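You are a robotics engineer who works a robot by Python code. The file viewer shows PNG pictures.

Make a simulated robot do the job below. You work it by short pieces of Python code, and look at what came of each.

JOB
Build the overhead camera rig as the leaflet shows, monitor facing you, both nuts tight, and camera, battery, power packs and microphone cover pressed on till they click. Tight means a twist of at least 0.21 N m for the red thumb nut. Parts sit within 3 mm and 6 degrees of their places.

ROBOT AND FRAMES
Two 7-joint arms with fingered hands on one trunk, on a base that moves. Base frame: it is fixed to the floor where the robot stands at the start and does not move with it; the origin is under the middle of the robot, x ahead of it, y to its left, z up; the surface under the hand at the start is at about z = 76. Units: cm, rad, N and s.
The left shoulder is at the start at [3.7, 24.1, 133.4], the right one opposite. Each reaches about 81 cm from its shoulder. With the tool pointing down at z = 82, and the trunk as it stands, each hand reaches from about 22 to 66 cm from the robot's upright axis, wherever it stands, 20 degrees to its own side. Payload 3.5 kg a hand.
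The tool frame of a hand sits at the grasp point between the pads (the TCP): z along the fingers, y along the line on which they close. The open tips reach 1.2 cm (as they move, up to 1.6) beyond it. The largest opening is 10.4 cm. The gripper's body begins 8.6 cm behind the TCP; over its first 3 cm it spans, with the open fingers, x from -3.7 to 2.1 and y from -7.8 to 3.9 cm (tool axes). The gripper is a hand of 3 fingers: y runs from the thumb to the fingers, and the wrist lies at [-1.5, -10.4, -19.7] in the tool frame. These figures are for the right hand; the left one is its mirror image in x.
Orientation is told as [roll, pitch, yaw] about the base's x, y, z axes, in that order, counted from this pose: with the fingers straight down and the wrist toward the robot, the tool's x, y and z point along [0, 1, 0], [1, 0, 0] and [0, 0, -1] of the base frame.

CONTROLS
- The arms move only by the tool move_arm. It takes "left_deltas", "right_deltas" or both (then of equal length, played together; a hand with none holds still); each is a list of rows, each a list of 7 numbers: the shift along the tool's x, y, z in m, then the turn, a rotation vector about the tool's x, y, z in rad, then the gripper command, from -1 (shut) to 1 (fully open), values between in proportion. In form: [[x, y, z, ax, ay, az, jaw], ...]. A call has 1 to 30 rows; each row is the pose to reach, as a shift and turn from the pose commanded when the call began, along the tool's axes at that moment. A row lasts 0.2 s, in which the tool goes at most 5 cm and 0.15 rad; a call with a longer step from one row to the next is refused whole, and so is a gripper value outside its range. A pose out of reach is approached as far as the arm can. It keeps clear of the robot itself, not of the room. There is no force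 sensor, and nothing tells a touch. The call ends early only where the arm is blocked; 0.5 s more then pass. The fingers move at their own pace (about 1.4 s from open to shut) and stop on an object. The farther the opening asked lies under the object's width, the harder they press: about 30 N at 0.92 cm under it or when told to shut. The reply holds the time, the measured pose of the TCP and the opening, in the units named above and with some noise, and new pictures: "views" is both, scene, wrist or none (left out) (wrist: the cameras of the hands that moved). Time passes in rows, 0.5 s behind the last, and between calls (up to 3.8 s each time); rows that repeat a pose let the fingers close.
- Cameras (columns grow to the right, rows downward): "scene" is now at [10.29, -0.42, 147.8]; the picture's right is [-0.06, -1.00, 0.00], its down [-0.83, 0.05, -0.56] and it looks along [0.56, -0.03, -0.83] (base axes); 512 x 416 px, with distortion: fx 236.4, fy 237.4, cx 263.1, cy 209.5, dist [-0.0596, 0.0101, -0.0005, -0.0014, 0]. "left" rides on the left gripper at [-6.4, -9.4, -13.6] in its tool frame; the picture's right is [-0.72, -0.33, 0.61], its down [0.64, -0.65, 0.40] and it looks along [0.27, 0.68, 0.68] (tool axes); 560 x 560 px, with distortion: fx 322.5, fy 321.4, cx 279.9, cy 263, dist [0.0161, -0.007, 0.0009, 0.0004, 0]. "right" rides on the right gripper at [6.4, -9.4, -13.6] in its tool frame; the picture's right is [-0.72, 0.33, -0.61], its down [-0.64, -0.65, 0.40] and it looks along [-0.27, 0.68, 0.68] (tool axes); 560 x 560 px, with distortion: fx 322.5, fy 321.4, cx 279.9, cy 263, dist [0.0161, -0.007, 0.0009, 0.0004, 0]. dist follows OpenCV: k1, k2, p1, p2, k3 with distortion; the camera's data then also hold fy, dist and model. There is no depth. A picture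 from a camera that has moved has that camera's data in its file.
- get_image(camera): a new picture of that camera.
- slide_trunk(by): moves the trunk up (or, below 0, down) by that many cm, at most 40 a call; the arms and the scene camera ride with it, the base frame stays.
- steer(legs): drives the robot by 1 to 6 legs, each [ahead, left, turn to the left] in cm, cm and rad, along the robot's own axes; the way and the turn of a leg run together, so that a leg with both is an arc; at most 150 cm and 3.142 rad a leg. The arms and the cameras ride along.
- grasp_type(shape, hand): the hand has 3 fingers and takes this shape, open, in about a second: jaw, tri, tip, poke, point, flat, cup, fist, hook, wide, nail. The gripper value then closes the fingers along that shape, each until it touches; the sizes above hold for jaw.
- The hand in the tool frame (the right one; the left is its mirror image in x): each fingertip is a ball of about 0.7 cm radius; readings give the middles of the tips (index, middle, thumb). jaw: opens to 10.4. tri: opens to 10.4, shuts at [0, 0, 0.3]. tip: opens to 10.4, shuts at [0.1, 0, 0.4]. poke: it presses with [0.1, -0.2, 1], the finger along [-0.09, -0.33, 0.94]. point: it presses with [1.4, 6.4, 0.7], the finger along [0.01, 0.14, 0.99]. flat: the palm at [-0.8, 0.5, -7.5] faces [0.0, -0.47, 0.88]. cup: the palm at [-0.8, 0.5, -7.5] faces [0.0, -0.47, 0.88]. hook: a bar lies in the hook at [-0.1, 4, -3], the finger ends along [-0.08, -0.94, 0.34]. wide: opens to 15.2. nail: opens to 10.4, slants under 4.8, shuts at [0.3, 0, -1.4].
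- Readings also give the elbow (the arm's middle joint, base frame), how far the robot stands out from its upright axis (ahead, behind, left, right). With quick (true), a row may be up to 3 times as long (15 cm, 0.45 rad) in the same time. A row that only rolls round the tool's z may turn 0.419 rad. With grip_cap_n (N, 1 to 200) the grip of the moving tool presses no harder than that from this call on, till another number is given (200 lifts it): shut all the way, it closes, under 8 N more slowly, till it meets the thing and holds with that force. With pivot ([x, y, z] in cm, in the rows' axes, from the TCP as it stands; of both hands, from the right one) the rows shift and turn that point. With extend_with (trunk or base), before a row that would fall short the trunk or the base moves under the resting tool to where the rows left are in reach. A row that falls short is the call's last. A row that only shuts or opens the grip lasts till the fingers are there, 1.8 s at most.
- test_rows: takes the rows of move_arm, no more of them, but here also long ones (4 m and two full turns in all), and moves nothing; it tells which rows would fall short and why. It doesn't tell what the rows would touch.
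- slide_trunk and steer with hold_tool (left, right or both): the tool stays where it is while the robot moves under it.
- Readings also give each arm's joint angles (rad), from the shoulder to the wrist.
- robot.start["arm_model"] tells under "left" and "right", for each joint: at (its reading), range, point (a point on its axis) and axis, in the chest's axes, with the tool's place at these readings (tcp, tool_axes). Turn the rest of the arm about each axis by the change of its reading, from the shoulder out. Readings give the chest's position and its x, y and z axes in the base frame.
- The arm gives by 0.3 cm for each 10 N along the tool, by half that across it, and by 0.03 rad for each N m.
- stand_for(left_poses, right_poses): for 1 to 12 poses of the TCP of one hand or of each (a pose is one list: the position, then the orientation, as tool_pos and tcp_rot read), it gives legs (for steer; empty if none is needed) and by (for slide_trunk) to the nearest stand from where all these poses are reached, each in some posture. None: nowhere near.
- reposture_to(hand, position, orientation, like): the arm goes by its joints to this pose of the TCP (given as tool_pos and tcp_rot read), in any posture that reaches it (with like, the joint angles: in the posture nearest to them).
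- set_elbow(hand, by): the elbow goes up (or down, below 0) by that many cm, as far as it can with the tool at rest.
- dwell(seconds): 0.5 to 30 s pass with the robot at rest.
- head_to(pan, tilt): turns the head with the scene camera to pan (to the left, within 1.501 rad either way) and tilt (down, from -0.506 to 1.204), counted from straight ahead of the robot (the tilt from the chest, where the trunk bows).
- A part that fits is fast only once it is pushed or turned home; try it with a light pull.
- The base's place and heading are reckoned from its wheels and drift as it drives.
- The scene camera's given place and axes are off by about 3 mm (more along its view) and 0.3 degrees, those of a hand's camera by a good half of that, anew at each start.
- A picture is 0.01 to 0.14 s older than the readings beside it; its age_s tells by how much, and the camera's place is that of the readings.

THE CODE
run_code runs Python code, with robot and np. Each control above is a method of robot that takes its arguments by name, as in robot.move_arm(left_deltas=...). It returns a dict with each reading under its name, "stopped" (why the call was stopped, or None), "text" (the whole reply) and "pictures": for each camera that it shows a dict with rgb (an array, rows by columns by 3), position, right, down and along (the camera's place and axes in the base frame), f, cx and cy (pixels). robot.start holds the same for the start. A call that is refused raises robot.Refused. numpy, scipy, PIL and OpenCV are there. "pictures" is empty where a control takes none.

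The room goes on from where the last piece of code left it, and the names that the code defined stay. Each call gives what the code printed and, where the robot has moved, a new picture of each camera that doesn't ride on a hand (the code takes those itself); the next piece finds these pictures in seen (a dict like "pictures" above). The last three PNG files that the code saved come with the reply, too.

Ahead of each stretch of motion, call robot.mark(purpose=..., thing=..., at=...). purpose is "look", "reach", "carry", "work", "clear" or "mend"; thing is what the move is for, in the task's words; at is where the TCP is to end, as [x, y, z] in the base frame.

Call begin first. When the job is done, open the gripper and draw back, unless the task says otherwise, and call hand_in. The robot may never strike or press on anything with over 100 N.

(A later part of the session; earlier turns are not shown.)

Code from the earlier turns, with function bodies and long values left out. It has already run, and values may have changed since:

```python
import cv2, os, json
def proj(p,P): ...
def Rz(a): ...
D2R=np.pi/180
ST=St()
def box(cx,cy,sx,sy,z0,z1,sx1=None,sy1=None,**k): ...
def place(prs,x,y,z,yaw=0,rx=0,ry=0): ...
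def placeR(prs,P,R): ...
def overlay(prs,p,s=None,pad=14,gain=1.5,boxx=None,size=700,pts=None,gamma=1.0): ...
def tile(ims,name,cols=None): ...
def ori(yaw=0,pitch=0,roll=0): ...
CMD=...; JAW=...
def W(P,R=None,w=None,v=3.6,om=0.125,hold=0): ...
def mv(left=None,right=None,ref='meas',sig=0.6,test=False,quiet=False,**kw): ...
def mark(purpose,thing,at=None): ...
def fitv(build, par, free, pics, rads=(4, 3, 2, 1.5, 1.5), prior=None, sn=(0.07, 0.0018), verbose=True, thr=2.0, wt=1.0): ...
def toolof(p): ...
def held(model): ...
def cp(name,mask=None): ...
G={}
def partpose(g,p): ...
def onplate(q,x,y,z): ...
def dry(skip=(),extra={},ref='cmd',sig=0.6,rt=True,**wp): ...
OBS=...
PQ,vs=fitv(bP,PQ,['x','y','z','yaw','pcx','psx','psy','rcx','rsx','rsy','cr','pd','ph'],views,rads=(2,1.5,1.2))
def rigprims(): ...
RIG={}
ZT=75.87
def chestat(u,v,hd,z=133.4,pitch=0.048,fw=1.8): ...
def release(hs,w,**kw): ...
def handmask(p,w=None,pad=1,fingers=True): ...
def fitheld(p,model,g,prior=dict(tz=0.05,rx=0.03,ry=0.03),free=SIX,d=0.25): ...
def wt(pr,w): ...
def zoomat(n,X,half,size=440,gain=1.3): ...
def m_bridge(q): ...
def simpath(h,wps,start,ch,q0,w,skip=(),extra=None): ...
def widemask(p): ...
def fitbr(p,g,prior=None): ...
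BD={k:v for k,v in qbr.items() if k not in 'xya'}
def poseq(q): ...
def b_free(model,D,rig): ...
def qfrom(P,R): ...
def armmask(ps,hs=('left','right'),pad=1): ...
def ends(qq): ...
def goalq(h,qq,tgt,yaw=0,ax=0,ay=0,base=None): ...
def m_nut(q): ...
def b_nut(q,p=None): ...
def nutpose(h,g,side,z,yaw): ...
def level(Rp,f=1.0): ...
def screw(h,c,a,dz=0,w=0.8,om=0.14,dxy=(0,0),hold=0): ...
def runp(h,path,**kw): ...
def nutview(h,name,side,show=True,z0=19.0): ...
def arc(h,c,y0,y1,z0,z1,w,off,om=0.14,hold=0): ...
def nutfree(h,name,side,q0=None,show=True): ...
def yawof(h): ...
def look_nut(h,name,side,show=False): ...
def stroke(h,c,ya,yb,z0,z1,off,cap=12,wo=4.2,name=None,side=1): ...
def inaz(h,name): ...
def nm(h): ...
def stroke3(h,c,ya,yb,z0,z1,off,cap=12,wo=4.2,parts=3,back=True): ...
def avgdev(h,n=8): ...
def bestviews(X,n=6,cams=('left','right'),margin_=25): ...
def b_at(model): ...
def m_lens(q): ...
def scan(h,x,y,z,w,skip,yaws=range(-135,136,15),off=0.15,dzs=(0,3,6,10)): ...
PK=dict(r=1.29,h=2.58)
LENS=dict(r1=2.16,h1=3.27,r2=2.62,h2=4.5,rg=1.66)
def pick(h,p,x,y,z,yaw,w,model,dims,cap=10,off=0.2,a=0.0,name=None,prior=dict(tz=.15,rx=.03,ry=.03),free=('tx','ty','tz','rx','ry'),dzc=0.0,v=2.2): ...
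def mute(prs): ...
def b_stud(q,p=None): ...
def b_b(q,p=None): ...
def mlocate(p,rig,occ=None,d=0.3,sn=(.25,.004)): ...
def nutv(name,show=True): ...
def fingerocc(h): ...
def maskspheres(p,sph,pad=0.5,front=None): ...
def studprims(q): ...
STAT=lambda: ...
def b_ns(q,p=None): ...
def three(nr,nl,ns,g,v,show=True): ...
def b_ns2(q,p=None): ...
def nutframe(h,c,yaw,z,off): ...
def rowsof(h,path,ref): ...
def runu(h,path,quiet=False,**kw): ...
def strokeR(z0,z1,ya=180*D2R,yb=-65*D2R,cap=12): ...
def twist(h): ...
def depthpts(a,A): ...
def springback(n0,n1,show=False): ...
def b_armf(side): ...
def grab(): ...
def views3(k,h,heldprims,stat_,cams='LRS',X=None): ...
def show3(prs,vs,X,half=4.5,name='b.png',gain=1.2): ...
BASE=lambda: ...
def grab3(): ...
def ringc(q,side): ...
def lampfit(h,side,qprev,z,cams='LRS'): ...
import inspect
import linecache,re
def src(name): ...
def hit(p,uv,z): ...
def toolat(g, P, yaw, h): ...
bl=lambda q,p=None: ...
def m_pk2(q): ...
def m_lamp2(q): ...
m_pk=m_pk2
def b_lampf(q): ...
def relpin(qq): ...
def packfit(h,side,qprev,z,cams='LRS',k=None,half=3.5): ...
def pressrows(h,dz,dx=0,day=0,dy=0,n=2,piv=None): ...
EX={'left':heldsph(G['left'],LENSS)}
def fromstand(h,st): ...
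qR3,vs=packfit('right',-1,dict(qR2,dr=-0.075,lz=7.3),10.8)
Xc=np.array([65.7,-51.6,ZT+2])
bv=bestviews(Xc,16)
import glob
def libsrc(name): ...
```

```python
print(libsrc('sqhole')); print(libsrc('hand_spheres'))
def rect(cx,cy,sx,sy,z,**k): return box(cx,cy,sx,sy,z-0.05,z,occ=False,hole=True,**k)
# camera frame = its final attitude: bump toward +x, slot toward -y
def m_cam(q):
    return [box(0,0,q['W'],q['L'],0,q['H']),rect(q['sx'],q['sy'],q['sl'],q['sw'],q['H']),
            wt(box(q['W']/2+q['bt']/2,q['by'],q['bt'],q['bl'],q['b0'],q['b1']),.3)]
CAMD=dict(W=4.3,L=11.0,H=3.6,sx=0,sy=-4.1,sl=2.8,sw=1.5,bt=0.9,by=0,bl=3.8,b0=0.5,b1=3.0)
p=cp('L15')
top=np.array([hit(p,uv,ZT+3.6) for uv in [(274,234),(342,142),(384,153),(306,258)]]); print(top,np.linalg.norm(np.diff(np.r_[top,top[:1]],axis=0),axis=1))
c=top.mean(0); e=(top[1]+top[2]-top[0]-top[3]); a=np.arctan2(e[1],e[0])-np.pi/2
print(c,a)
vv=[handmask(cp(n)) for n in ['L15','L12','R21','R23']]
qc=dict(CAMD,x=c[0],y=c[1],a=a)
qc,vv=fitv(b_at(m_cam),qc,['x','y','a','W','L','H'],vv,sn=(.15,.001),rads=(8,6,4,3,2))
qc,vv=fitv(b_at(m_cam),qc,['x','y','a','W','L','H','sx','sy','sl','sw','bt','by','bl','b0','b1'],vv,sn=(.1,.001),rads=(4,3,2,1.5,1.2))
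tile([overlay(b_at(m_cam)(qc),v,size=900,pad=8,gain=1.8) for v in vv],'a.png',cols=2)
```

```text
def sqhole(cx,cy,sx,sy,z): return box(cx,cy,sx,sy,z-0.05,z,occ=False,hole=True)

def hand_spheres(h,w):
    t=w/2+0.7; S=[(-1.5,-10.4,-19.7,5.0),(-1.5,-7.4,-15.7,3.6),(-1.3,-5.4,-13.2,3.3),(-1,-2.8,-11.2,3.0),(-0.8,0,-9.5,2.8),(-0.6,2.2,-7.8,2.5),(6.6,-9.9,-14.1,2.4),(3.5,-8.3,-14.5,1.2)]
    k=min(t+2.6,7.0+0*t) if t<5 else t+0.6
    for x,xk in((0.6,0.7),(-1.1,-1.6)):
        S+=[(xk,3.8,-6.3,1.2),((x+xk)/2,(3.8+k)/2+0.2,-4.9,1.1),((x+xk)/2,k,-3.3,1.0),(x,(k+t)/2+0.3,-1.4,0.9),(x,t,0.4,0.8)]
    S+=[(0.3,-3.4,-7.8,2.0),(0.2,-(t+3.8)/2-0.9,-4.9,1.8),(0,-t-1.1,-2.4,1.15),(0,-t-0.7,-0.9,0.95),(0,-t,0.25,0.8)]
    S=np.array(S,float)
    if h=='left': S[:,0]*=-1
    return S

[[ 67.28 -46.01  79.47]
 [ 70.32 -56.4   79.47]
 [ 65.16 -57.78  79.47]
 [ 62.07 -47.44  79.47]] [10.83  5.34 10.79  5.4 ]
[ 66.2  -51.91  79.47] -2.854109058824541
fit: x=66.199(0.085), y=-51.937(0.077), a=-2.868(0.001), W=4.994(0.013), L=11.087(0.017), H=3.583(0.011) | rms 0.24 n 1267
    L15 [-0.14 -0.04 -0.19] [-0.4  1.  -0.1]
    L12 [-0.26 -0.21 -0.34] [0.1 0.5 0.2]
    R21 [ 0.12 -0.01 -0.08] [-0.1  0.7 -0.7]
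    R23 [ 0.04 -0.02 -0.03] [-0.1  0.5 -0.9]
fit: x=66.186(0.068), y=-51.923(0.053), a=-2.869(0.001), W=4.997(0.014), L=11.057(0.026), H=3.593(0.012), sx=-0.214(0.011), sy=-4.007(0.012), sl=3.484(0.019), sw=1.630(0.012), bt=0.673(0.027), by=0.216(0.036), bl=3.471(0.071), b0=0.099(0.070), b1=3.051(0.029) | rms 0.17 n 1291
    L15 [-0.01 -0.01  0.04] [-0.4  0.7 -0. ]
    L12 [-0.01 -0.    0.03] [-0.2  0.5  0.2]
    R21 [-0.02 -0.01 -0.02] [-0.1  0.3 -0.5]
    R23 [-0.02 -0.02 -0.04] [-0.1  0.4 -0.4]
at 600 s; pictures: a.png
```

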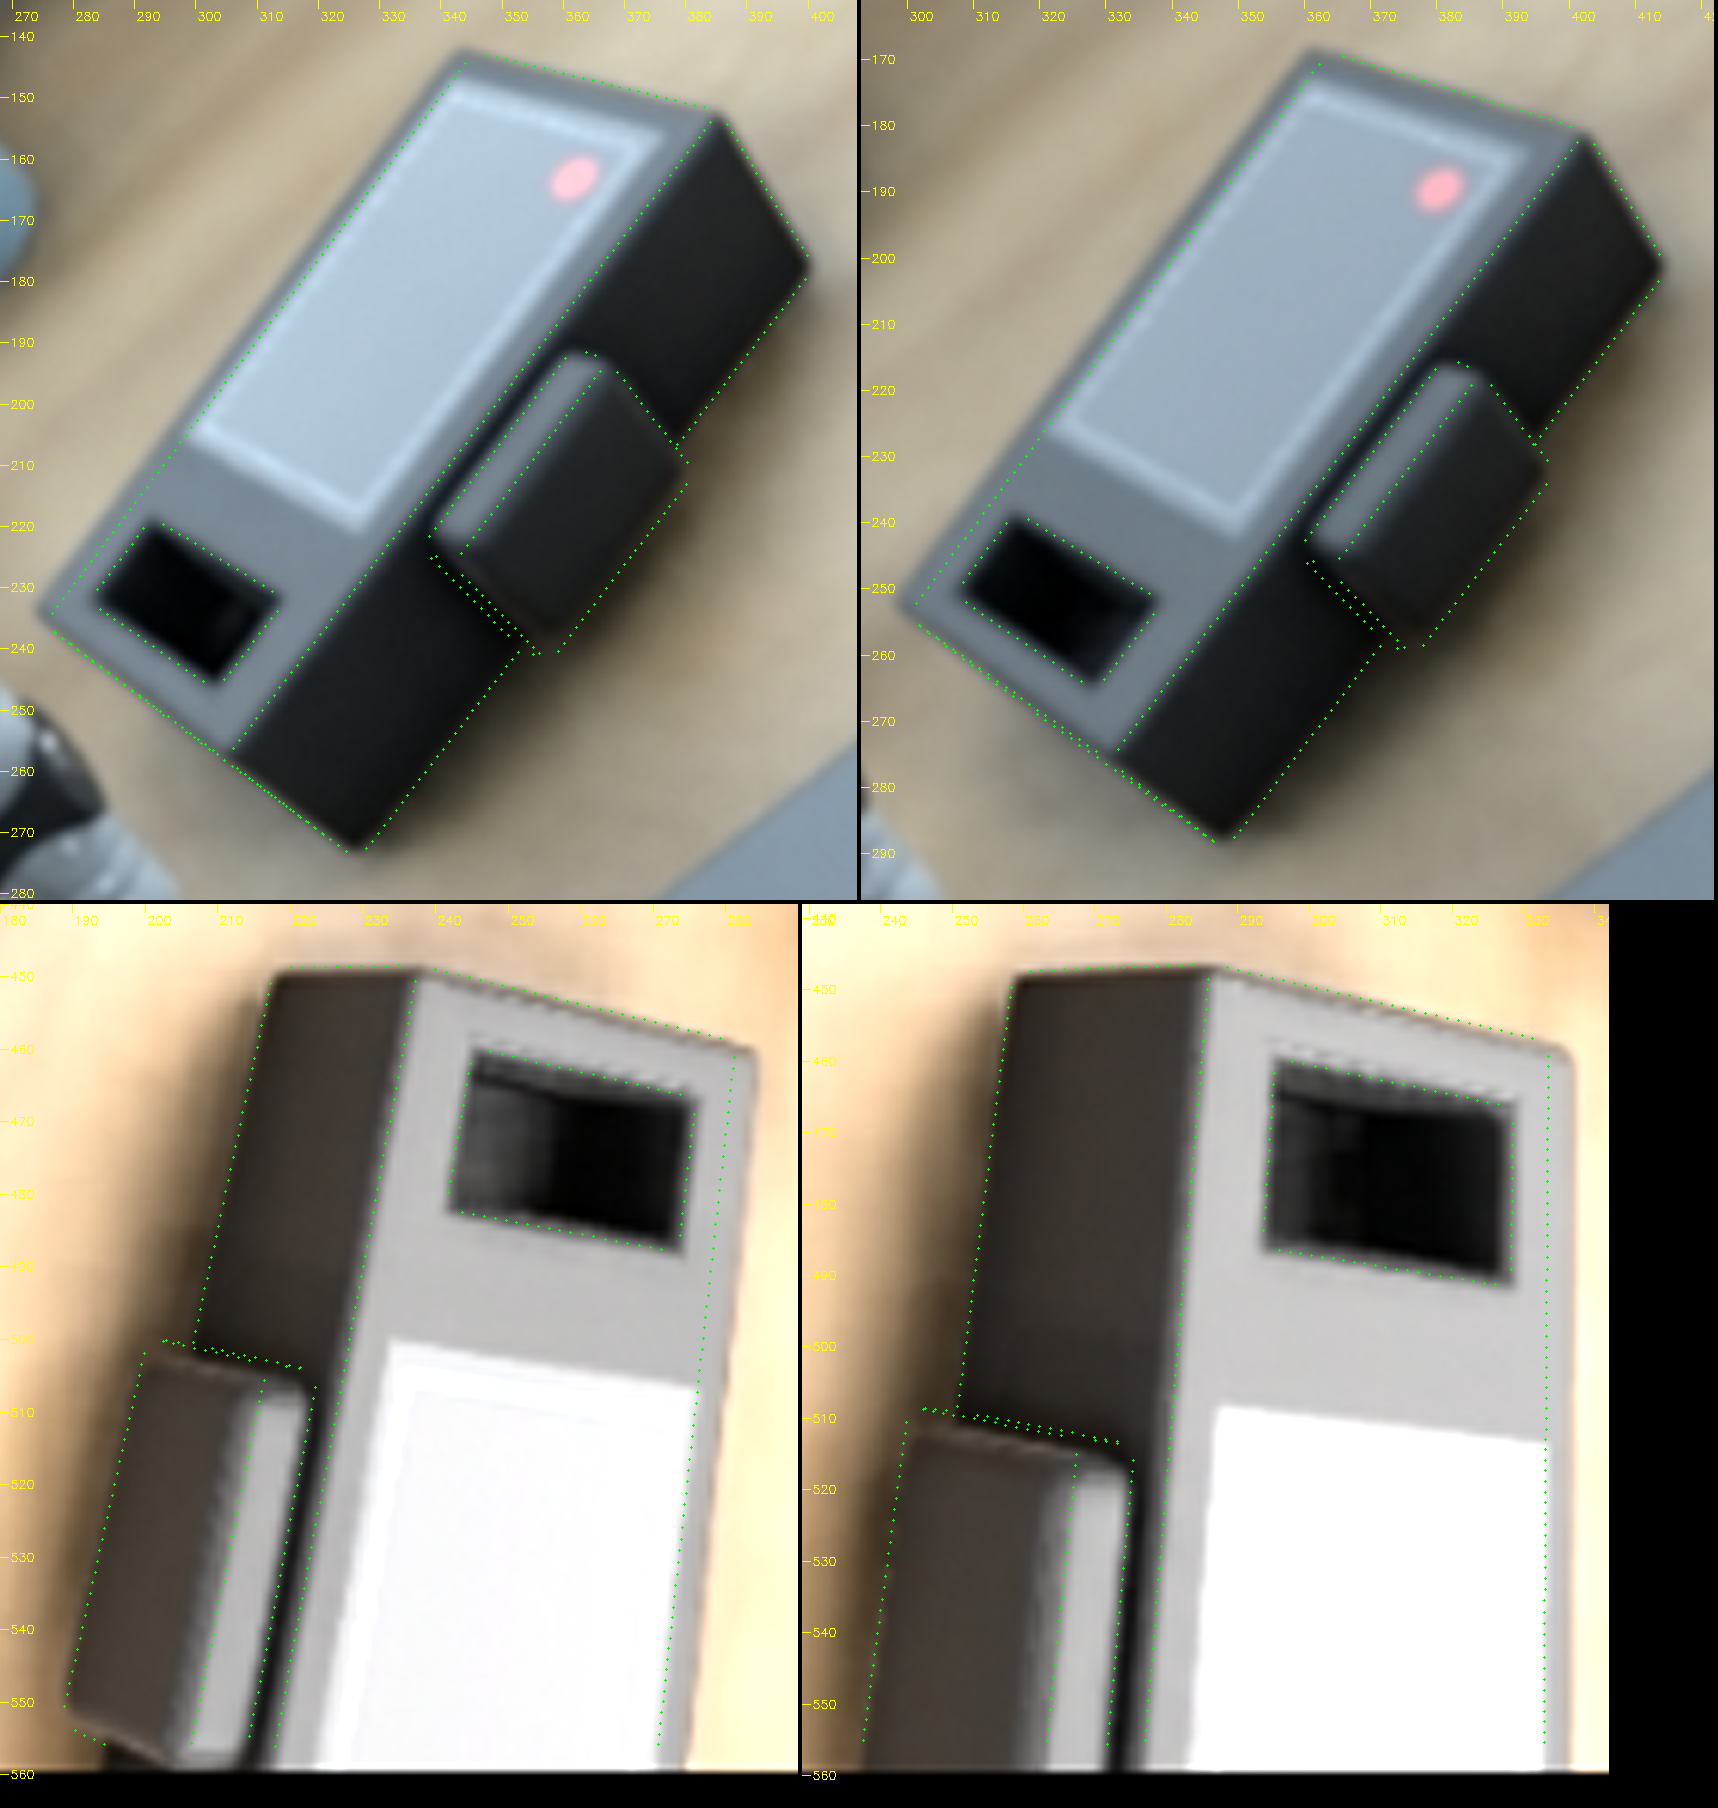

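```python
def m_cam(q):
    return [box(0,0,q['W'],q['L'],0,q['H']),rect(q['sx'],q['sy'],q['sl'],q['sw'],q['H']),wt(rect(0,q['ey'],q['ew'],q['el'],q['H']+0.02),.7),
            wt(box(q['W']/2+q['bt']/2,q['by'],q['bt'],q['bl'],q['b0'],q['b1']),.2)]
sh=Rz(qc['a'])@[-0.21,0,0]
qc2=dict(qc,W=5.42,x=qc['x']+sh[0],y=qc['y']+sh[1],sx=0,ey=1.4,ew=4.6,el=7.0)
p=vv[0]; E=np.array([hit(p,uv,ZT+3.6) for uv in [(297.5,204.5),(341,147),(376,155.5),(326.5,221)]]); E=(E-[qc2['x'],qc2['y'],0])@Rz(qc2['a']); print(E)
qc2.update(ey=E[:,1].mean(),ew=np.abs(E[:,0]).mean()*2,el=np.abs(E[:,1]-E[:,1].mean()).mean()*2)
vv=[handmask(cp(n)) for n in ['L15','L12','R21','R23','L84','L154']]
qc2,vv=fitv(b_at(m_cam),qc2,['x','y','a','W','L','H','sx','sy','sl','sw','ey','ew','el','bt','by','bl','b0','b1'],vv[:4],sn=(.15,.001),rads=(2.5,2,1.5,1.2,1.2))
tile([overlay(b_at(m_cam)(qc2),v,size=900,pad=8,gain=1.5) for v in vv],'a.png',cols=2)
```

```text
[[-2.44 -1.81 79.47]
 [-2.4   4.97 79.47]
 [ 2.06  5.03 79.47]
 [ 2.1  -1.86 79.47]]
fit: x=66.345(0.098), y=-51.828(0.077), a=-2.869(0.001), W=5.404(0.018), L=10.942(0.034), H=3.586(0.015), sx=0.021(0.010), sy=-3.963(0.015), sl=3.459(0.021), sw=1.612(0.012), ey=1.541(0.010), ew=4.386(0.018), el=6.824(0.028), bt=0.643(0.041), by=0.286(0.043), bl=3.353(0.085), b0=0.028(0.111), b1=3.029(0.043) | rms 0.17 n 1617
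    L15 [-0.08 -0.02  0.11] [-0.3  0.6  0.3]
    L12 [ 0.14  0.07 -0.42] [ 0.3 -0.   0.2]
    R21 [0.07 0.13 0.15] [-0.   0.2 -0.3]
    R23 [0.03 0.06 0.09] [-0.  -0.2 -0.6]
at 600 s; pictures: a.png
```

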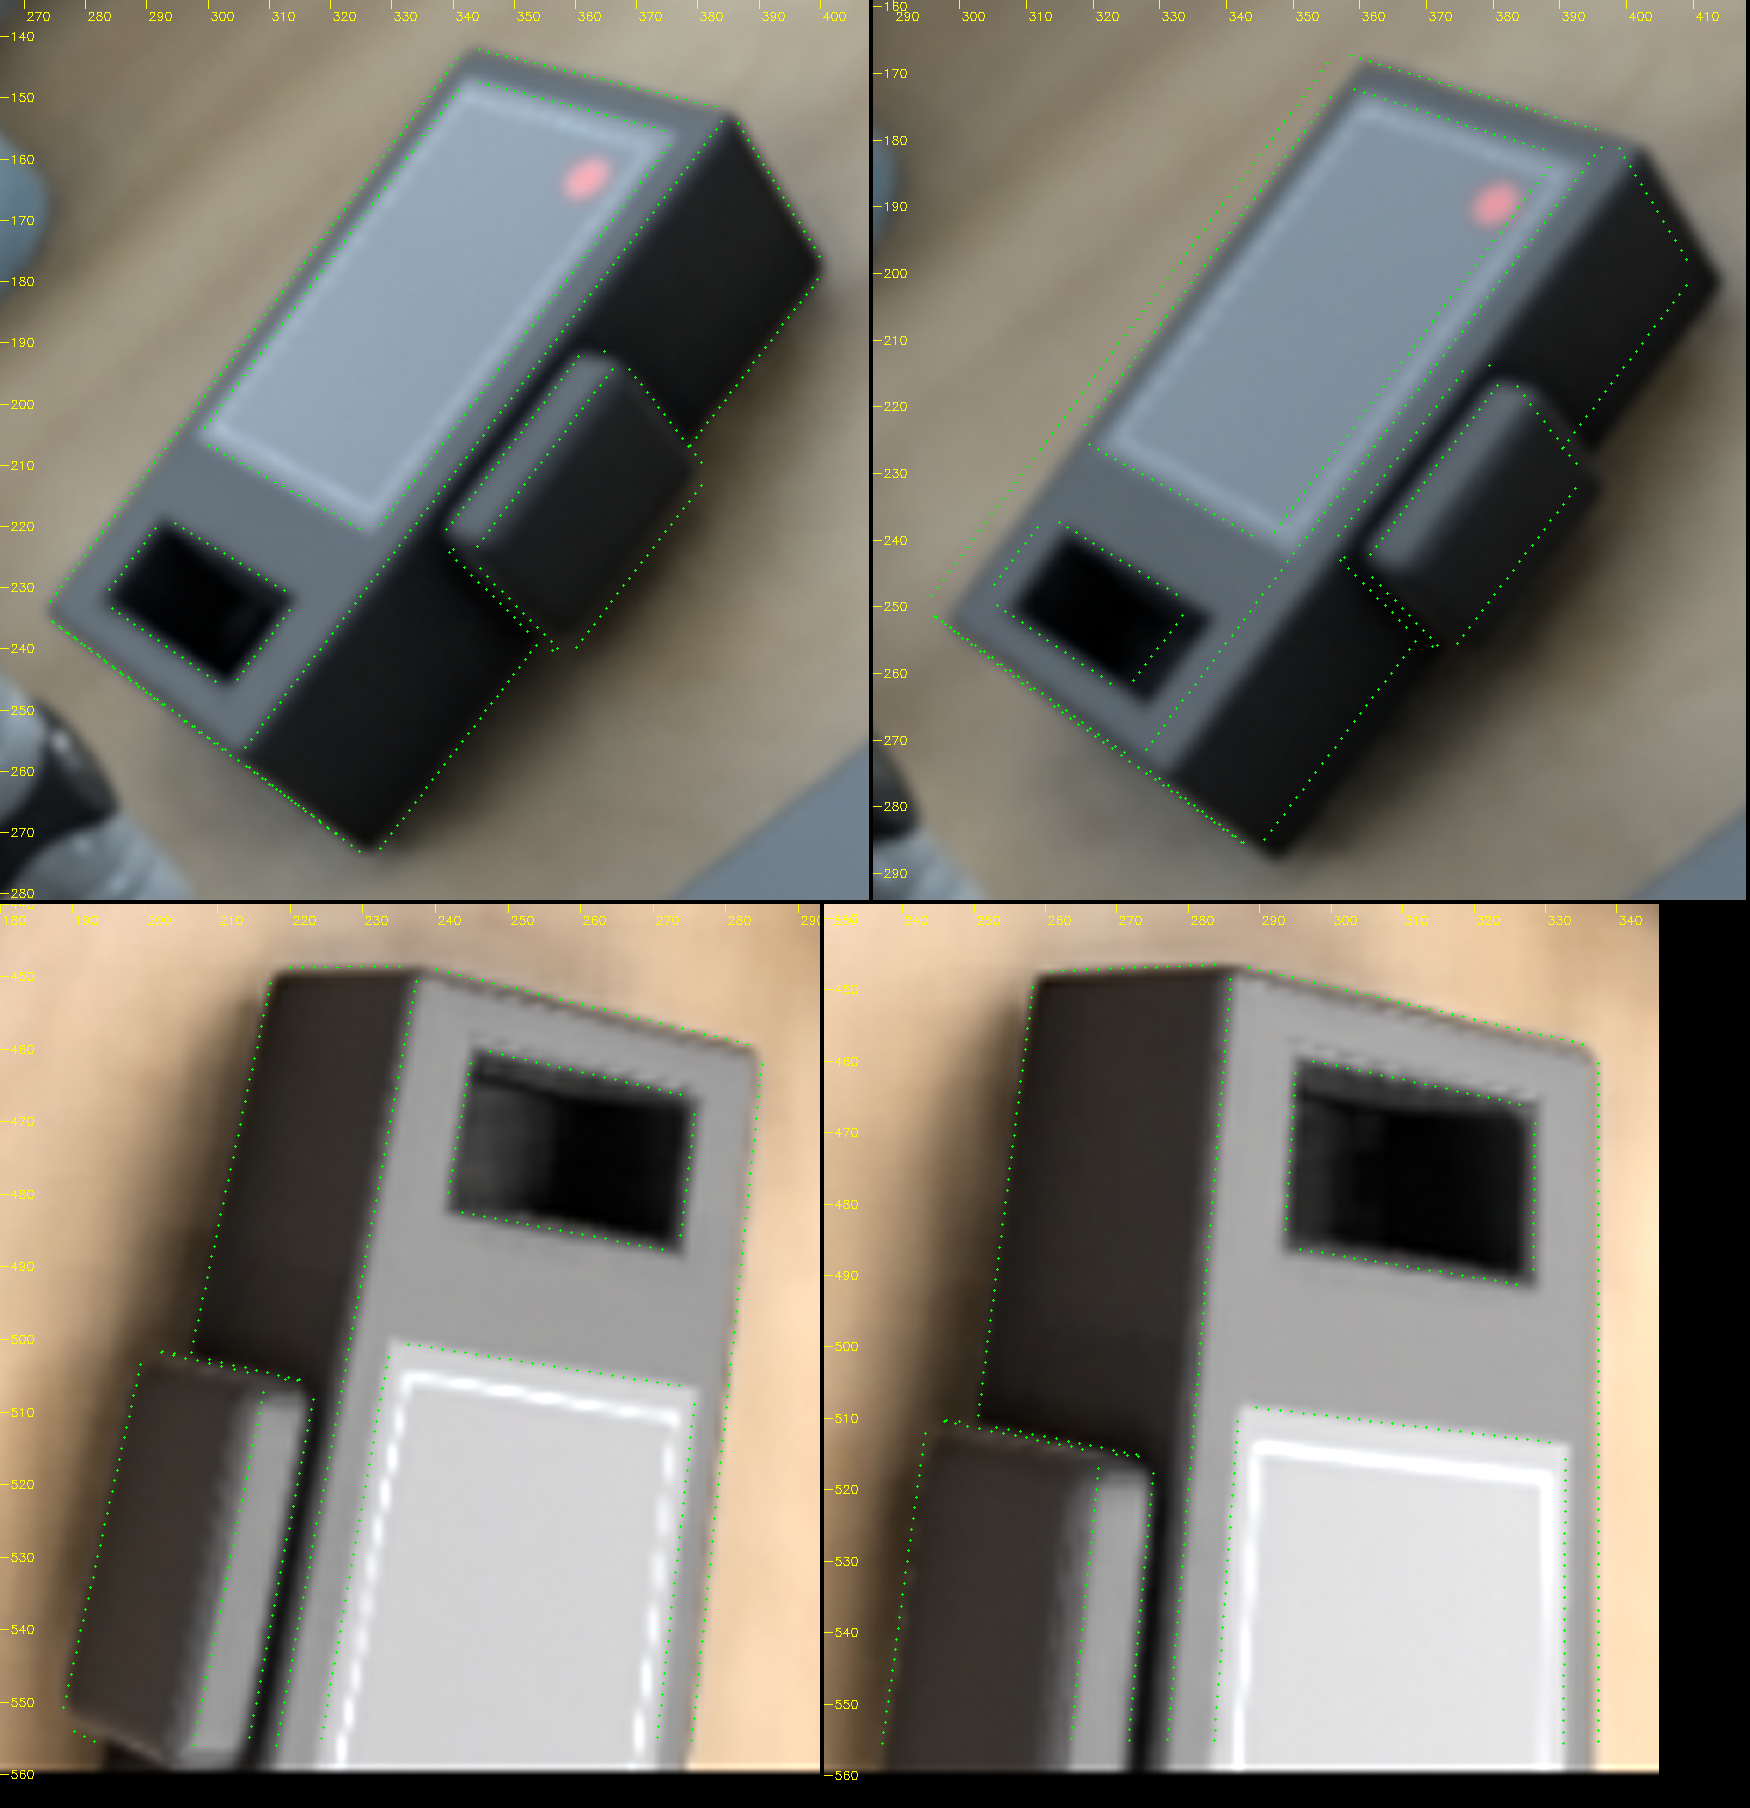

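```python
vv=[handmask(cp(n)) for n in ['L15','L14','R21','R23']]
qc2,vv=fitv(b_at(m_cam),dict(qc2,x=66.4,y=-51.85),['x','y','a','W','L','H','sx','sy','sl','sw','ey','ew','el','bt','by','bl','b0','b1'],vv,sn=(.15,.001),rads=(2.5,2,1.5,1.2,1.2))
CAMD={k_:qc2[k_] for k_ in ['W','L','H','sx','sy','sl','sw','ey','ew','el','bt','by','bl','b0','b1']}
OBS['camera']=b_at(m_cam)(qc2)[:1]
print(robot.start['arm_model']['right'].keys() if isinstance(robot.start['arm_model']['right'],dict) else 0)
try: print([j['range'] for j in robot.start['arm_model']['right']['joints']])
except Exception as e: print(robot.start['arm_model']['right'])
qR=np.array(ST.r['right_joint angles'])
Pg=np.array([qc2['x'],qc2['y'],ZT+2.3])+Rz(qc2['a'])@[0.3,0,0]
def chz(st):
    z=st[3]; f=(143-z)/10
    return chestat(st[0],st[1],st[2]*D2R,z,pitch=max(0,0.02+0.028*f),fw=max(0,0.6+1.2*f))
for st in [(12,-60,40,140),(12,-55,60,140),(12,-55,75,138),(12,-62,60,135),(12,-48,75,138),(12,-65,80,138),(12,-55,90,138)]:
    print(st); ch=chz(st)
    P0=np.array([st[0],st[1],0])+Rz(st[2]*D2R)@[30,-35,108]
    simpath('right',[(np.array([62,Pg[1]-3,108]),ori(150*D2R)),(Pg+[0,0,25],ori(195*D2R)),(Pg,ori(195.6*D2R))],(P0,ori((st[2]+60)*D2R)),ch,qR,7.8,skip=('camera','table'))
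```

```text
fit: x=66.272(0.099), y=-51.865(0.077), a=-2.868(0.001), W=5.429(0.018), L=10.963(0.034), H=3.570(0.014), sx=0.019(0.010), sy=-3.971(0.015), sl=3.457(0.020), sw=1.613(0.012), ey=1.550(0.009), ew=4.397(0.018), el=6.849(0.027), bt=0.669(0.039), by=0.271(0.034), bl=3.334(0.068), b0=0.062(0.107), b1=3.038(0.039) | rms 0.17 n 1666
    L15 [-0.02  0.02  0.01] [-0.3  0.5 -0.1]
    L14 [-0.05 -0.05 -0.09] [-0.1  0.4  0.5]
    R21 [-0.    0.06  0.05] [-0.1  0.3 -0.4]
    R23 [-0.05  0.    0.01] [-0.1  0.1 -0.7]
dict_keys(['at', 'range', 'point', 'axis', 'slides', 'tcp', 'tool_axes'])
{'at': [-0.24784, 0.37961, 0.63879, 2.13401, 0.72658, -1.42332, -0.27681], 'range': [[-1.15192, 2.96706], [-0.40143, 2.56563], [-2.56563, 2.56563], [0.03491, 2.51327], [-2.86234, 2.86234], [-2.00713, 2.00713], [-3.00197, 3.00197]], 'point': [[2.0, -17.35, 0.0], [2.0, -24.05, 0.0], [-0.06, -27.41, -8.15], [-2.48, -36.82, -27.11], [5.6, -40.98, -24.86], [21.23, -46.1, -15.48], [24.74, -46.1, -19.71]], 'axis': [[0.0, -1.0, 0.0], [-0.9694, 0.0, 0.2453], [-0.2278, -0.3706, -0.9004], [-0.505, -0.7457, 0.4347], [0.8256, -0.2704, 0.4953], [-0.2102, -0.9619, -0.1748], [0.6393, 0.0, -0.769]], 'slides': [False, False, False, False, False, False, False], 'tcp': [32.6, -44.59, -34.68], 'tool_axes': [[0.0, 1.0, 0.0], [0.9989, 0.0, 0.0478], [0.0478, 0.0, -0.9989]]}
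(12, -60, 40, 140)
  q [ 0.91  0.12 -1.26  0.4   1.51 -1.41 -2.79] err 23.48 marg 0.01 j7 maxdq 0.85 plate 2.5(finger), rbridge 2.5(finger), postL 3.3(finger), armL 6.1(finger)
(12, -55, 60, 140)
  q [ 0.85  0.38 -0.59  0.04  1.09 -1.34 -2.99] err 3.62 marg 0.01 j7 maxdq 0.27 plate 2.5(finger), rbridge 2.5(finger), postL 3.3(finger), armL 6.1(finger)
(12, -55, 75, 138)
  q [ 0.16  0.77 -0.24  0.57  1.32 -1.51 -2.86] err 0.00 marg 0.13 j6 maxdq 0.26 plate 2.5(finger), rbridge 2.5(finger), postL 3.3(finger), leaflet 4.6(finger)
(12, -62, 60, 135)
  q [ 0.66  0.58 -0.67  0.55  1.25 -1.6  -2.69] err 1.73 marg 0.01 j6 maxdq 0.42 plate 2.5(finger), rbridge 2.5(finger), postL 3.3(finger), armL 6.1(finger)
(12, -48, 75, 138)
  q [-0.1   0.79 -0.02  0.71  1.29 -1.52 -2.92] err 0.01 marg 0.05 j6 maxdq 0.22 plate 2.5(finger), rbridge 2.5(finger), postL 3.3(finger), leaflet 4.4(finger)
(12, -65, 80, 138)
  q [ 0.56  0.65 -0.33  0.06  1.21 -1.47 -2.99] err 0.88 marg 0.01 j7 maxdq 0.52 plate 2.5(finger), rbridge 2.5(finger), postL 3.3(finger), armL 6.1(finger)
(12, -55, 90, 138)
  q [-0.32  0.73  0.31  0.7   1.29 -1.52 -2.91] err 0.01 marg 0.05 j6 maxdq 0.22 plate 2.5(finger), rbridge 2.5(finger), postL 3.3(finger), leaflet 4.6(thumb)
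at 600 s; pictures: none, as the robot has not moved
```

```python
qLn=np.array(ST.r['left_joint angles'])
for st in [(12,-62,-30,140),(12,-62,-45,140),(12,-60,-55,140),(12,-55,-45,140),(12,-68,-55,140),(12,-62,-45,135),(12,-55,-35,137),(12,-62,-60,143)]:
    print(st); ch=chz(st)
    P0=np.array([st[0],st[1],0])+Rz(st[2]*D2R)@[35,28,108]
    simpath('left',[(np.array([62,Pg[1],108]),ori(-130*D2R)),(Pg+[1,0,25],ori(-164.4*D2R)),(Pg,ori(-164.4*D2R))],(P0,ori((st[2]-45)*D2R)),ch,qLn,7.8,skip=('camera','table'))
```

```text
(12, -62, -30, 140)
  q [ 0.96  0.12 -0.96  0.04  1.47 -1.27 -2.99] err 12.92 marg 0.01 j7 maxdq 0.88 plate 2.8(finger), postL 3.6(finger), rbridge 3.7(finger), armL 7.0(finger)
(12, -62, -45, 140)
  q [ 0.76  0.47 -0.58  0.14  1.28 -1.38 -2.88] err 19.23 marg 0.05 j4 maxdq 0.44 plate 2.8(finger), postL 3.6(finger), rbridge 3.7(finger), armL 7.0(finger)
(12, -60, -55, 140)
  q [ 0.47  0.72 -0.89  0.31  1.86 -1.32 -2.76] err 12.80 marg 0.08 j4 maxdq 0.47 plate 2.8(finger), postL 3.6(finger), rbridge 3.7(finger), armL 7.0(finger)
(12, -55, -45, 140)
  q [ 0.7   0.46 -0.67  0.29  1.36 -1.36 -2.68] err 20.88 marg 0.06 j4 maxdq 0.26 plate 2.8(finger), postL 3.6(finger), rbridge 3.7(finger), armL 7.0(finger)
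(12, -68, -55, 140)
  q [ 0.4   0.84 -1.21  0.33  2.25 -1.29 -2.92] err 14.96 marg 0.01 j7 maxdq 0.44 plate 2.8(finger), postL 3.6(finger), rbridge 3.7(finger), armL 7.0(finger)
(12, -62, -45, 135)
  q [-1.14  2.04 -0.02  1.68  2.85 -0.48 -2.8 ] err 13.67 marg 0.01 j5 maxdq 0.29 plate 2.8(finger), postL 3.6(finger), rbridge 3.7(finger), armL 7.0(finger)
(12, -55, -35, 137)
  q [ 0.67  0.54 -0.88  0.74  1.41 -1.42 -2.35] err 15.80 marg 0.03 j4 maxdq 0.73 plate 2.8(finger), postL 3.6(finger), rbridge 3.7(finger), armL 7.0(finger)
(12, -62, -60, 143)
  q [ 0.55  0.47 -1.06  0.04  2.13 -1.44 -2.99] err 10.75 marg 0.01 j7 maxdq 0.40 plate 2.8(finger), postL 3.6(finger), rbridge 3.7(finger), armL 7.0(finger)
at 600 s; pictures: none, as the robot has not moved
```

```python
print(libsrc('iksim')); 
for st in [(12,-58,-60,134),(12,-56,-70,136),(12.5,-52,-65,136),(12.5,-50,-55,133)]:
    print(st); ch=chz(st)
    P0=np.array([st[0],st[1],0])+Rz(st[2]*D2R)@[35,32,108]
    q,path,out=simpath('left',[(np.array([62,Pg[1],108]),ori(-130*D2R)),(Pg+[1,0,25],ori(-164.4*D2R)),(Pg,ori(-164.4*D2R))],(P0,ori((st[2]-30)*D2R)),ch,np.array([0.3,0.7,-0.6,2.0,1.0,-1.5,-0.3]),7.8,skip=('camera','table'))
    print(np.round([o[1] for o in out],1))
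```

```text
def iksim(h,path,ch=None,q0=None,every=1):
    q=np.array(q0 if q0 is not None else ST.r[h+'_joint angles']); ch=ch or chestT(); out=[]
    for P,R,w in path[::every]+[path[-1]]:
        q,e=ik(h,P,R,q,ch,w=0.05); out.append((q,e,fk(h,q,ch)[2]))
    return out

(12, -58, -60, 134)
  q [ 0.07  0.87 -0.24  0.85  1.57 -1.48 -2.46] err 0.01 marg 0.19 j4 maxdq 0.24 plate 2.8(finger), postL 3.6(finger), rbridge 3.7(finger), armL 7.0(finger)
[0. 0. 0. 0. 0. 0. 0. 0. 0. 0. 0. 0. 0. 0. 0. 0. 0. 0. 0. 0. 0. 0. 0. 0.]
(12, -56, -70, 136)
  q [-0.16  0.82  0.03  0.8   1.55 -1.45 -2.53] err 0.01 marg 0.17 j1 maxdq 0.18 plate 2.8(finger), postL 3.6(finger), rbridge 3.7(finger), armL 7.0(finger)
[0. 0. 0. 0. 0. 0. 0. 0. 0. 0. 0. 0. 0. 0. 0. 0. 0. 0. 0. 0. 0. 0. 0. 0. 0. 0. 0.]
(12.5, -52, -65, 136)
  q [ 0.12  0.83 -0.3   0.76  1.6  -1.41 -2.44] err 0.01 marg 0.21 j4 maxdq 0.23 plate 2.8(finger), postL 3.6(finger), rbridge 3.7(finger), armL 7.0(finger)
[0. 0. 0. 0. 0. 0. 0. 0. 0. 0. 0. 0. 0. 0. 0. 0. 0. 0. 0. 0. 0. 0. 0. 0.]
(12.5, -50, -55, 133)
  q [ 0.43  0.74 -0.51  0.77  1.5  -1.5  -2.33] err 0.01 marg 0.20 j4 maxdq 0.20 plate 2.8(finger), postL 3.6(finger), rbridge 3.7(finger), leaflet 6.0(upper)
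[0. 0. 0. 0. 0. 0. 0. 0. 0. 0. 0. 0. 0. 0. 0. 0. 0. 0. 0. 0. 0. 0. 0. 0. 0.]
at 600 s; pictures: none, as the robot has not moved
```

```python
pRef={h:cp(h[0].upper()+'158') for h in['left','right']}
def vview(h,P,R):
    p=pRef[h]; P0,R0=toolof(p); D=R@R0.T; v=dict(p); v['position']=np.array(P,float)+D@(p['position']-P0)
    for k_ in('right','down','along'): v[k_]=D@p[k_]
    return v
def sees(h,P,R,X):
    v=vview(h,P,R); uv=proj(v,np.array(X,float)); d=np.array(X)-v['position']; m=handmask(dict(pRef[h]))['mask']
    ok=0<uv[0]<559 and 0<uv[1]<559
    dist=cv2.distanceTransform((m==0).astype(np.uint8),cv2.DIST_L2,3)[int(uv[1]),int(uv[0])] if ok else -1
    return 'px %s free %.0f dist %.0f elev %.0f bearing %.0f'%(np.round(uv),dist,np.linalg.norm(d),np.degrees(np.arcsin(-d[2]/np.linalg.norm(d))),np.degrees(np.arctan2(d[1],d[0])))
X=onplate(PQ,0,0,19.5)
for P,yaw in[((44,-84,98),70),((44,-86,98),60),((43,-82,98),75),((44,-88,101),60),((42,-82,97),60)]:
    print(P,yaw,sees('right',P,ori(yaw*D2R),X))
```

```text
(44, -84, 98) 70 px [345. 178.] free 15 dist 35 elev 25 bearing 55
(44, -86, 98) 60 px [318. 136.] free 65 dist 35 elev 24 bearing 54
(43, -82, 98) 75 px [364. 210.] free 0 dist 34 elev 26 bearing 53
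(44, -88, 101) 60 px [296. 142.] free 76 dist 38 elev 28 bearing 56
(42, -82, 97) 60 px [345. 168.] free 25 dist 33 elev 24 bearing 47
at 600 s; pictures: none, as the robot has not moved
```

```python
Pc,Rc=CMD['right']
WR=[W(Pc+[0,0,5],Rc,4.0,v=2.2),W([44,-87,98.5],ori(58*D2R),4.0,v=2.2)]
pL=cp('L158'); vL=mlocate(handmask(pL),rigprims(),held(m_lens)(G['left'],pL))
Pp,Rp=partpose(G['left'],vL); print(qfrom(Pp,Rp))
qq=qfrom(Pp,Rp)
PL1,RL1=goalq('left',qq,[-0.02,-0.05,19.4],yaw=qq['az']+8*D2R)
WL=[W(PL1+[0,0,3.0],RL1,JAW['left'],v=1.2),W(PL1,RL1,JAW['left'],v=1.2)]
dry(left=WL,right=WR,extra=EX,skip=('lampR','packR','armR'))
```

```text
view score 0.86 [ 0.06 -0.21  0.03]
{'px': np.float64(-0.5034414115453903), 'py': np.float64(2.9532233278086304), 'pz': np.float64(23.336008031592698), 'ax': np.float64(-0.0035466214021202327), 'ay': np.float64(0.0008265463267211301), 'az': np.float64(-0.7081770485288493)}
left n 7 end [ 52.72 -64.77 101.07] rpy [ -0.2   0.3 -47. ] ikerr 0.00 q [ 0.59 -0.01 -1.    1.43  0.51 -1.11 -0.03] elb [ 26. -37. 118.] | rbridge 0.2(held@6)
right n 9 end [ 44.  -87.   98.5] rpy [ 0.  0. 58.] ikerr 0.01 q [-0.52  0.61  0.2   2.1   1.05 -1.07 -0.75] elb [  13. -105.  120.] | rbridge 3.0(finger@0), postR 3.2(finger@0), nutR 4.0(finger@6)
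arm-arm 12.6
every row is in reach
at 600 s; pictures: scene
```

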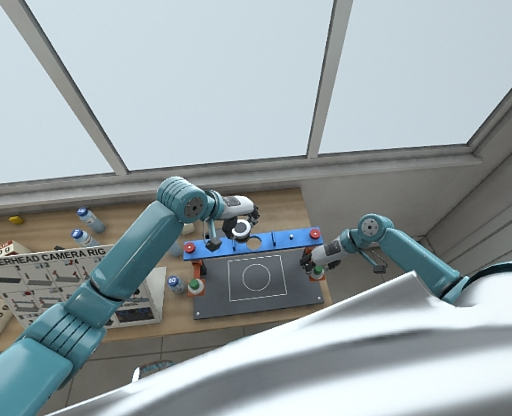

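```python
def statnear(keys):
    out=list(BASE())
    for k_ in keys: out+=RIG[k_]
    return out
print([ (k_,len(v_)) for k_,v_ in RIG.items()],len(BASE()),len(rigprims()))
def partfit(h,model,dims,X,keys=('bridge',),cams='LRS',k=None,half=4.5,free=('px','py','pz','ax','ay'),gfree=('tx','ty','tz','rx','ry'),gain=1.2,extra=[],prior={},refit=True):
    k=k or grab3(); p=cp(h[0].upper()+str(k))
    g=G[h]
    if refit: g=G[h]=fitheld(p,model,G[h],prior=dict(tz=.05,rx=.02,ry=.02),free=list(gfree),d=0.15)
    st=statnear(keys)+extra
    vs=views3(k,h,held(model)(g,p),st,X=X,cams=cams)
    q0=qfrom(*partpose(g,vs[cams.index(h[0].upper())]))
    bl=lambda q,p=None: st+[wt(x,3*getattr(x,'wt',1)) for x in placeR(model(dims),*poseq(q))]
    qq,vs=fitv(bl,q0,list(free),vs,rads=(4,3,2,1.5,1.2),sn=(.1,.002),wt=.3,prior=dict(dict(ax=.02,ay=.02),**prior))
    show3(bl(qq),vs,X,half=half,gain=gain); return qq,vs
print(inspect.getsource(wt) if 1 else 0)
mark('carry','lens',PL1)
mv(left=WL,right=WR,ref='cmd')
```

```text
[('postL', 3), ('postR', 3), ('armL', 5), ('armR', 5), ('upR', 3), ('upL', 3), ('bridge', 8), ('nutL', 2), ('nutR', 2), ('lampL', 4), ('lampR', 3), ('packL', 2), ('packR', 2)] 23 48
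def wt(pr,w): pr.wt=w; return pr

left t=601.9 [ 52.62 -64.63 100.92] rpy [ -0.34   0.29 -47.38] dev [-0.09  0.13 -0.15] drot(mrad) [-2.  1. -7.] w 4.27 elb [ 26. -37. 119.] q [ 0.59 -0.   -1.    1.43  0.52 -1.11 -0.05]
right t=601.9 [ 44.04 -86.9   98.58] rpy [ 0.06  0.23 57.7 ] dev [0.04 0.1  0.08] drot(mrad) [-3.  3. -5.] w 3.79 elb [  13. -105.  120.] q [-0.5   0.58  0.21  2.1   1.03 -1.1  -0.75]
at 602 s; pictures: scene
```

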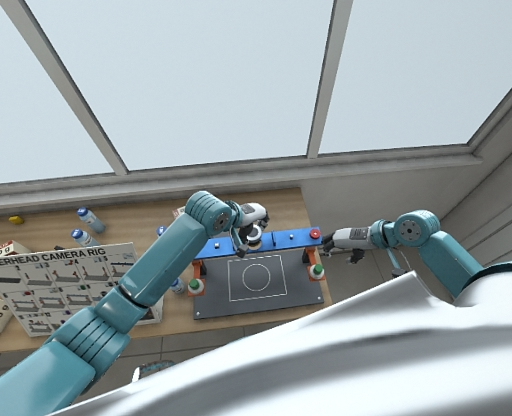

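```python
Xb=onplate(PQ,0,0,20.5)
qN,vs=partfit('left',m_lens,LENS,Xb,half=5.5,refit=False)
```

```text
view score 0.84 [ 0.11 -0.05  0.03]
view score 0.78 [-0.2  -0.22 -0.02]
view score 0.83 [0.   0.14 0.07]
fit: px=0.080(0.012), py=0.132(0.013), pz=19.426(0.013), ax=-0.006(0.003), ay=0.028(0.002) | rms 0.09 n 5689
    L159 [-0.    0.   -0.01] [ 0.2 -0.  -0. ]
    R159 [0.01 0.02 0.01] [ 0.3 -0.4  0.6]
    S159 [ 0.   -0.01 -0.01] [-0.1  0.2  0.6]
at 602 s; pictures: b.png
```

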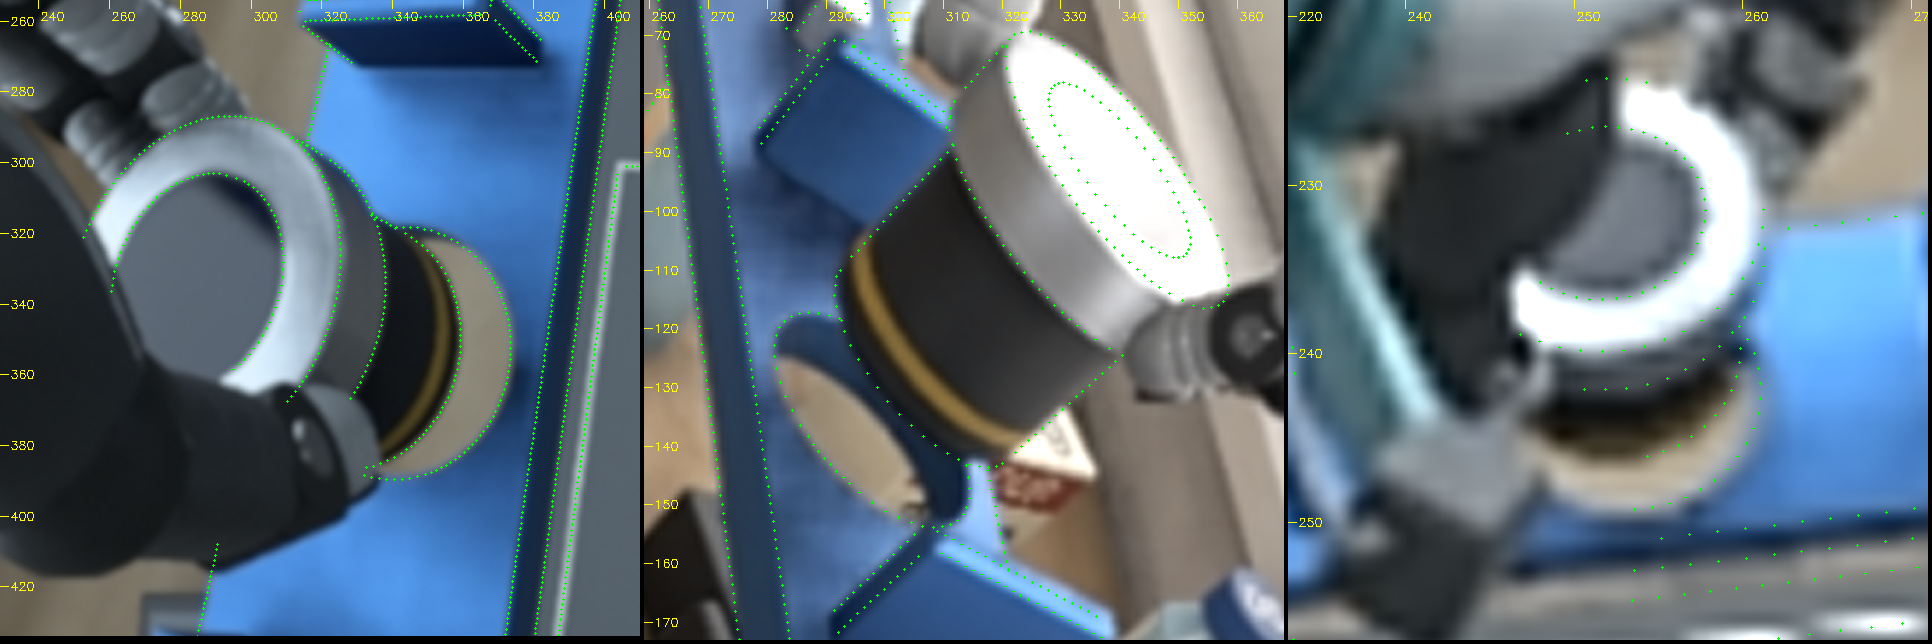

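```python
hv=RIG['bridge'][3].V; HC=Rz(-PQ['yaw'])@(hv[len(hv)//2:].mean(0)-onplate(PQ,0,0,0)); print(HC)
w=JAW['left']
P1,R1=goalq('left',qN,[HC[0],HC[1],18.6],yaw=qN['az']); P2,_=goalq('left',qN,[HC[0],HC[1],17.0],yaw=qN['az'])
runp('left',[(P1+[0,0,0.3],R1,w),(P1,R1,w),(P1,R1,w),(P1*0.7+P2*0.3,R1,w),(P1*0.35+P2*0.65,R1,w),(P2,R1,w)])
qN,vs=partfit('left',m_lens,LENS,onplate(PQ,0,0,19.5),half=5.5,refit=False)
```

```text
[-0.02 -0.05 18.1 ]
left t=603.5 [ 52.46 -64.94  98.48] rpy [  1.09  -0.63 -47.26] dev [-0.03  0.04 -0.15] drot(mrad) [-3. -1. -5.] w 4.3 elb [ 25. -38. 118.] q [ 0.56 -0.   -1.02  1.39  0.47 -1.02 -0.06]
view score 0.85 [ 0.21 -0.07 -0.01]
view score 0.78 [-0.14 -0.21 -0.01]
view score 0.84 [0.02 0.12 0.08]
fit: px=-0.171(0.019), py=-0.038(0.019), pz=17.012(0.014), ax=0.001(0.004), ay=0.011(0.003) | rms 0.08 n 5697
    L160 [-0.   -0.01  0.  ] [-0.1  0.1  0.1]
    R160 [-0.01 -0.   -0.02] [-0.1  0.2  0.3]
    S160 [ 0.02 -0.02 -0.01] [-0.2  0.2  0.7]
at 604 s; pictures: scene, b.png
```

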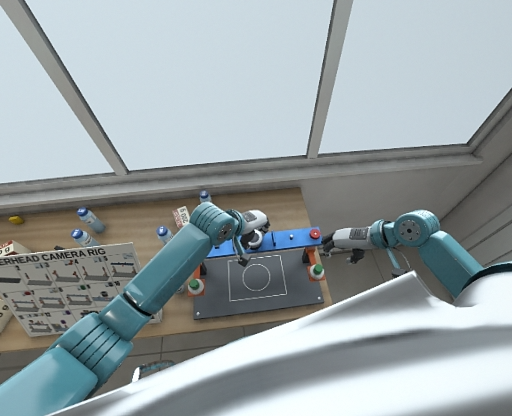

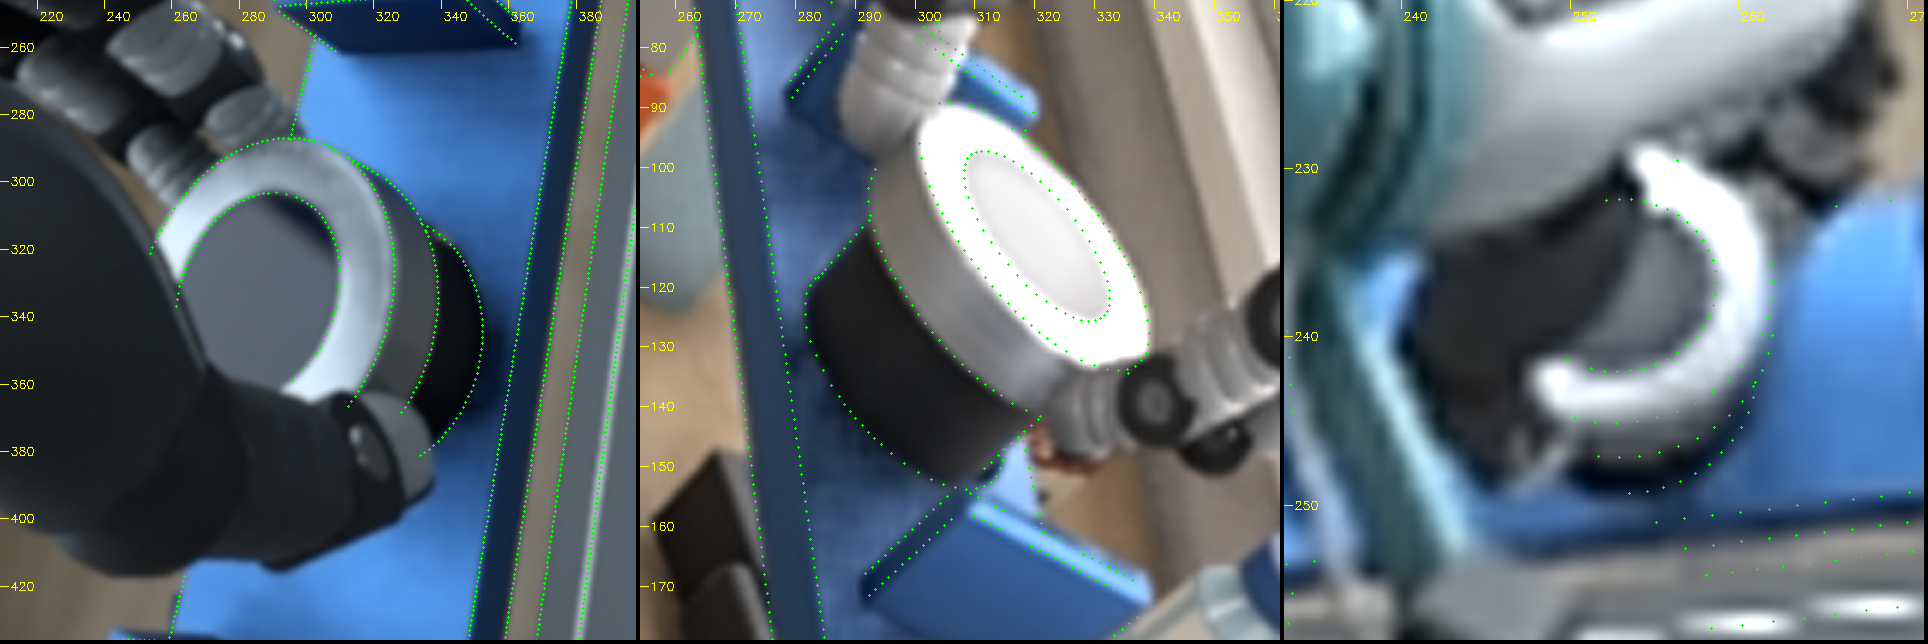

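```python
P2,R2=goalq('left',dict(qN,ay=0.005),[HC[0]-0.02,HC[1],14.8],yaw=qN['az']); Pc,Rc=CMD['left']
runp('left',[(Pc+(P2-Pc)*t+np.r_[(P2-Pc)[:2]*(min(1,2*t)-t),0],R2,w) for t in (0.3,0.6,0.85,1.0)])
qN,vs=partfit('left',m_lens,LENS,onplate(PQ,0,0,18.8),half=5.5,refit=False)
```

```text
left t=604.6 [ 52.61 -64.88  96.57] rpy [  1.32  -0.97 -47.26] dev [0.01 0.1  0.15] drot(mrad) [-4. -3. -5.] w 4.34 elb [ 25. -38. 117.] q [ 0.55 -0.01 -1.03  1.31  0.47 -0.95 -0.08]
view score 0.82 [ 0.03 -0.02  0.06]
view score 0.78 [-0.12 -0.21  0.01]
view score 0.83 [0.02 0.13 0.08]
fit: px=0.103(0.015), py=-0.093(0.020), pz=15.026(0.015), ax=-0.005(0.004), ay=-0.008(0.002) | rms 0.09 n 5664
    L161 [-0.01  0.05 -0.03] [ 1.6  0.2 -0.3]
    R161 [-0.    0.03  0.01] [ 0.6 -0.1  0.3]
    S161 [ 0.02 -0.02 -0.  ] [-0.2  0.2  0.6]
at 605 s; pictures: scene, b.png
```

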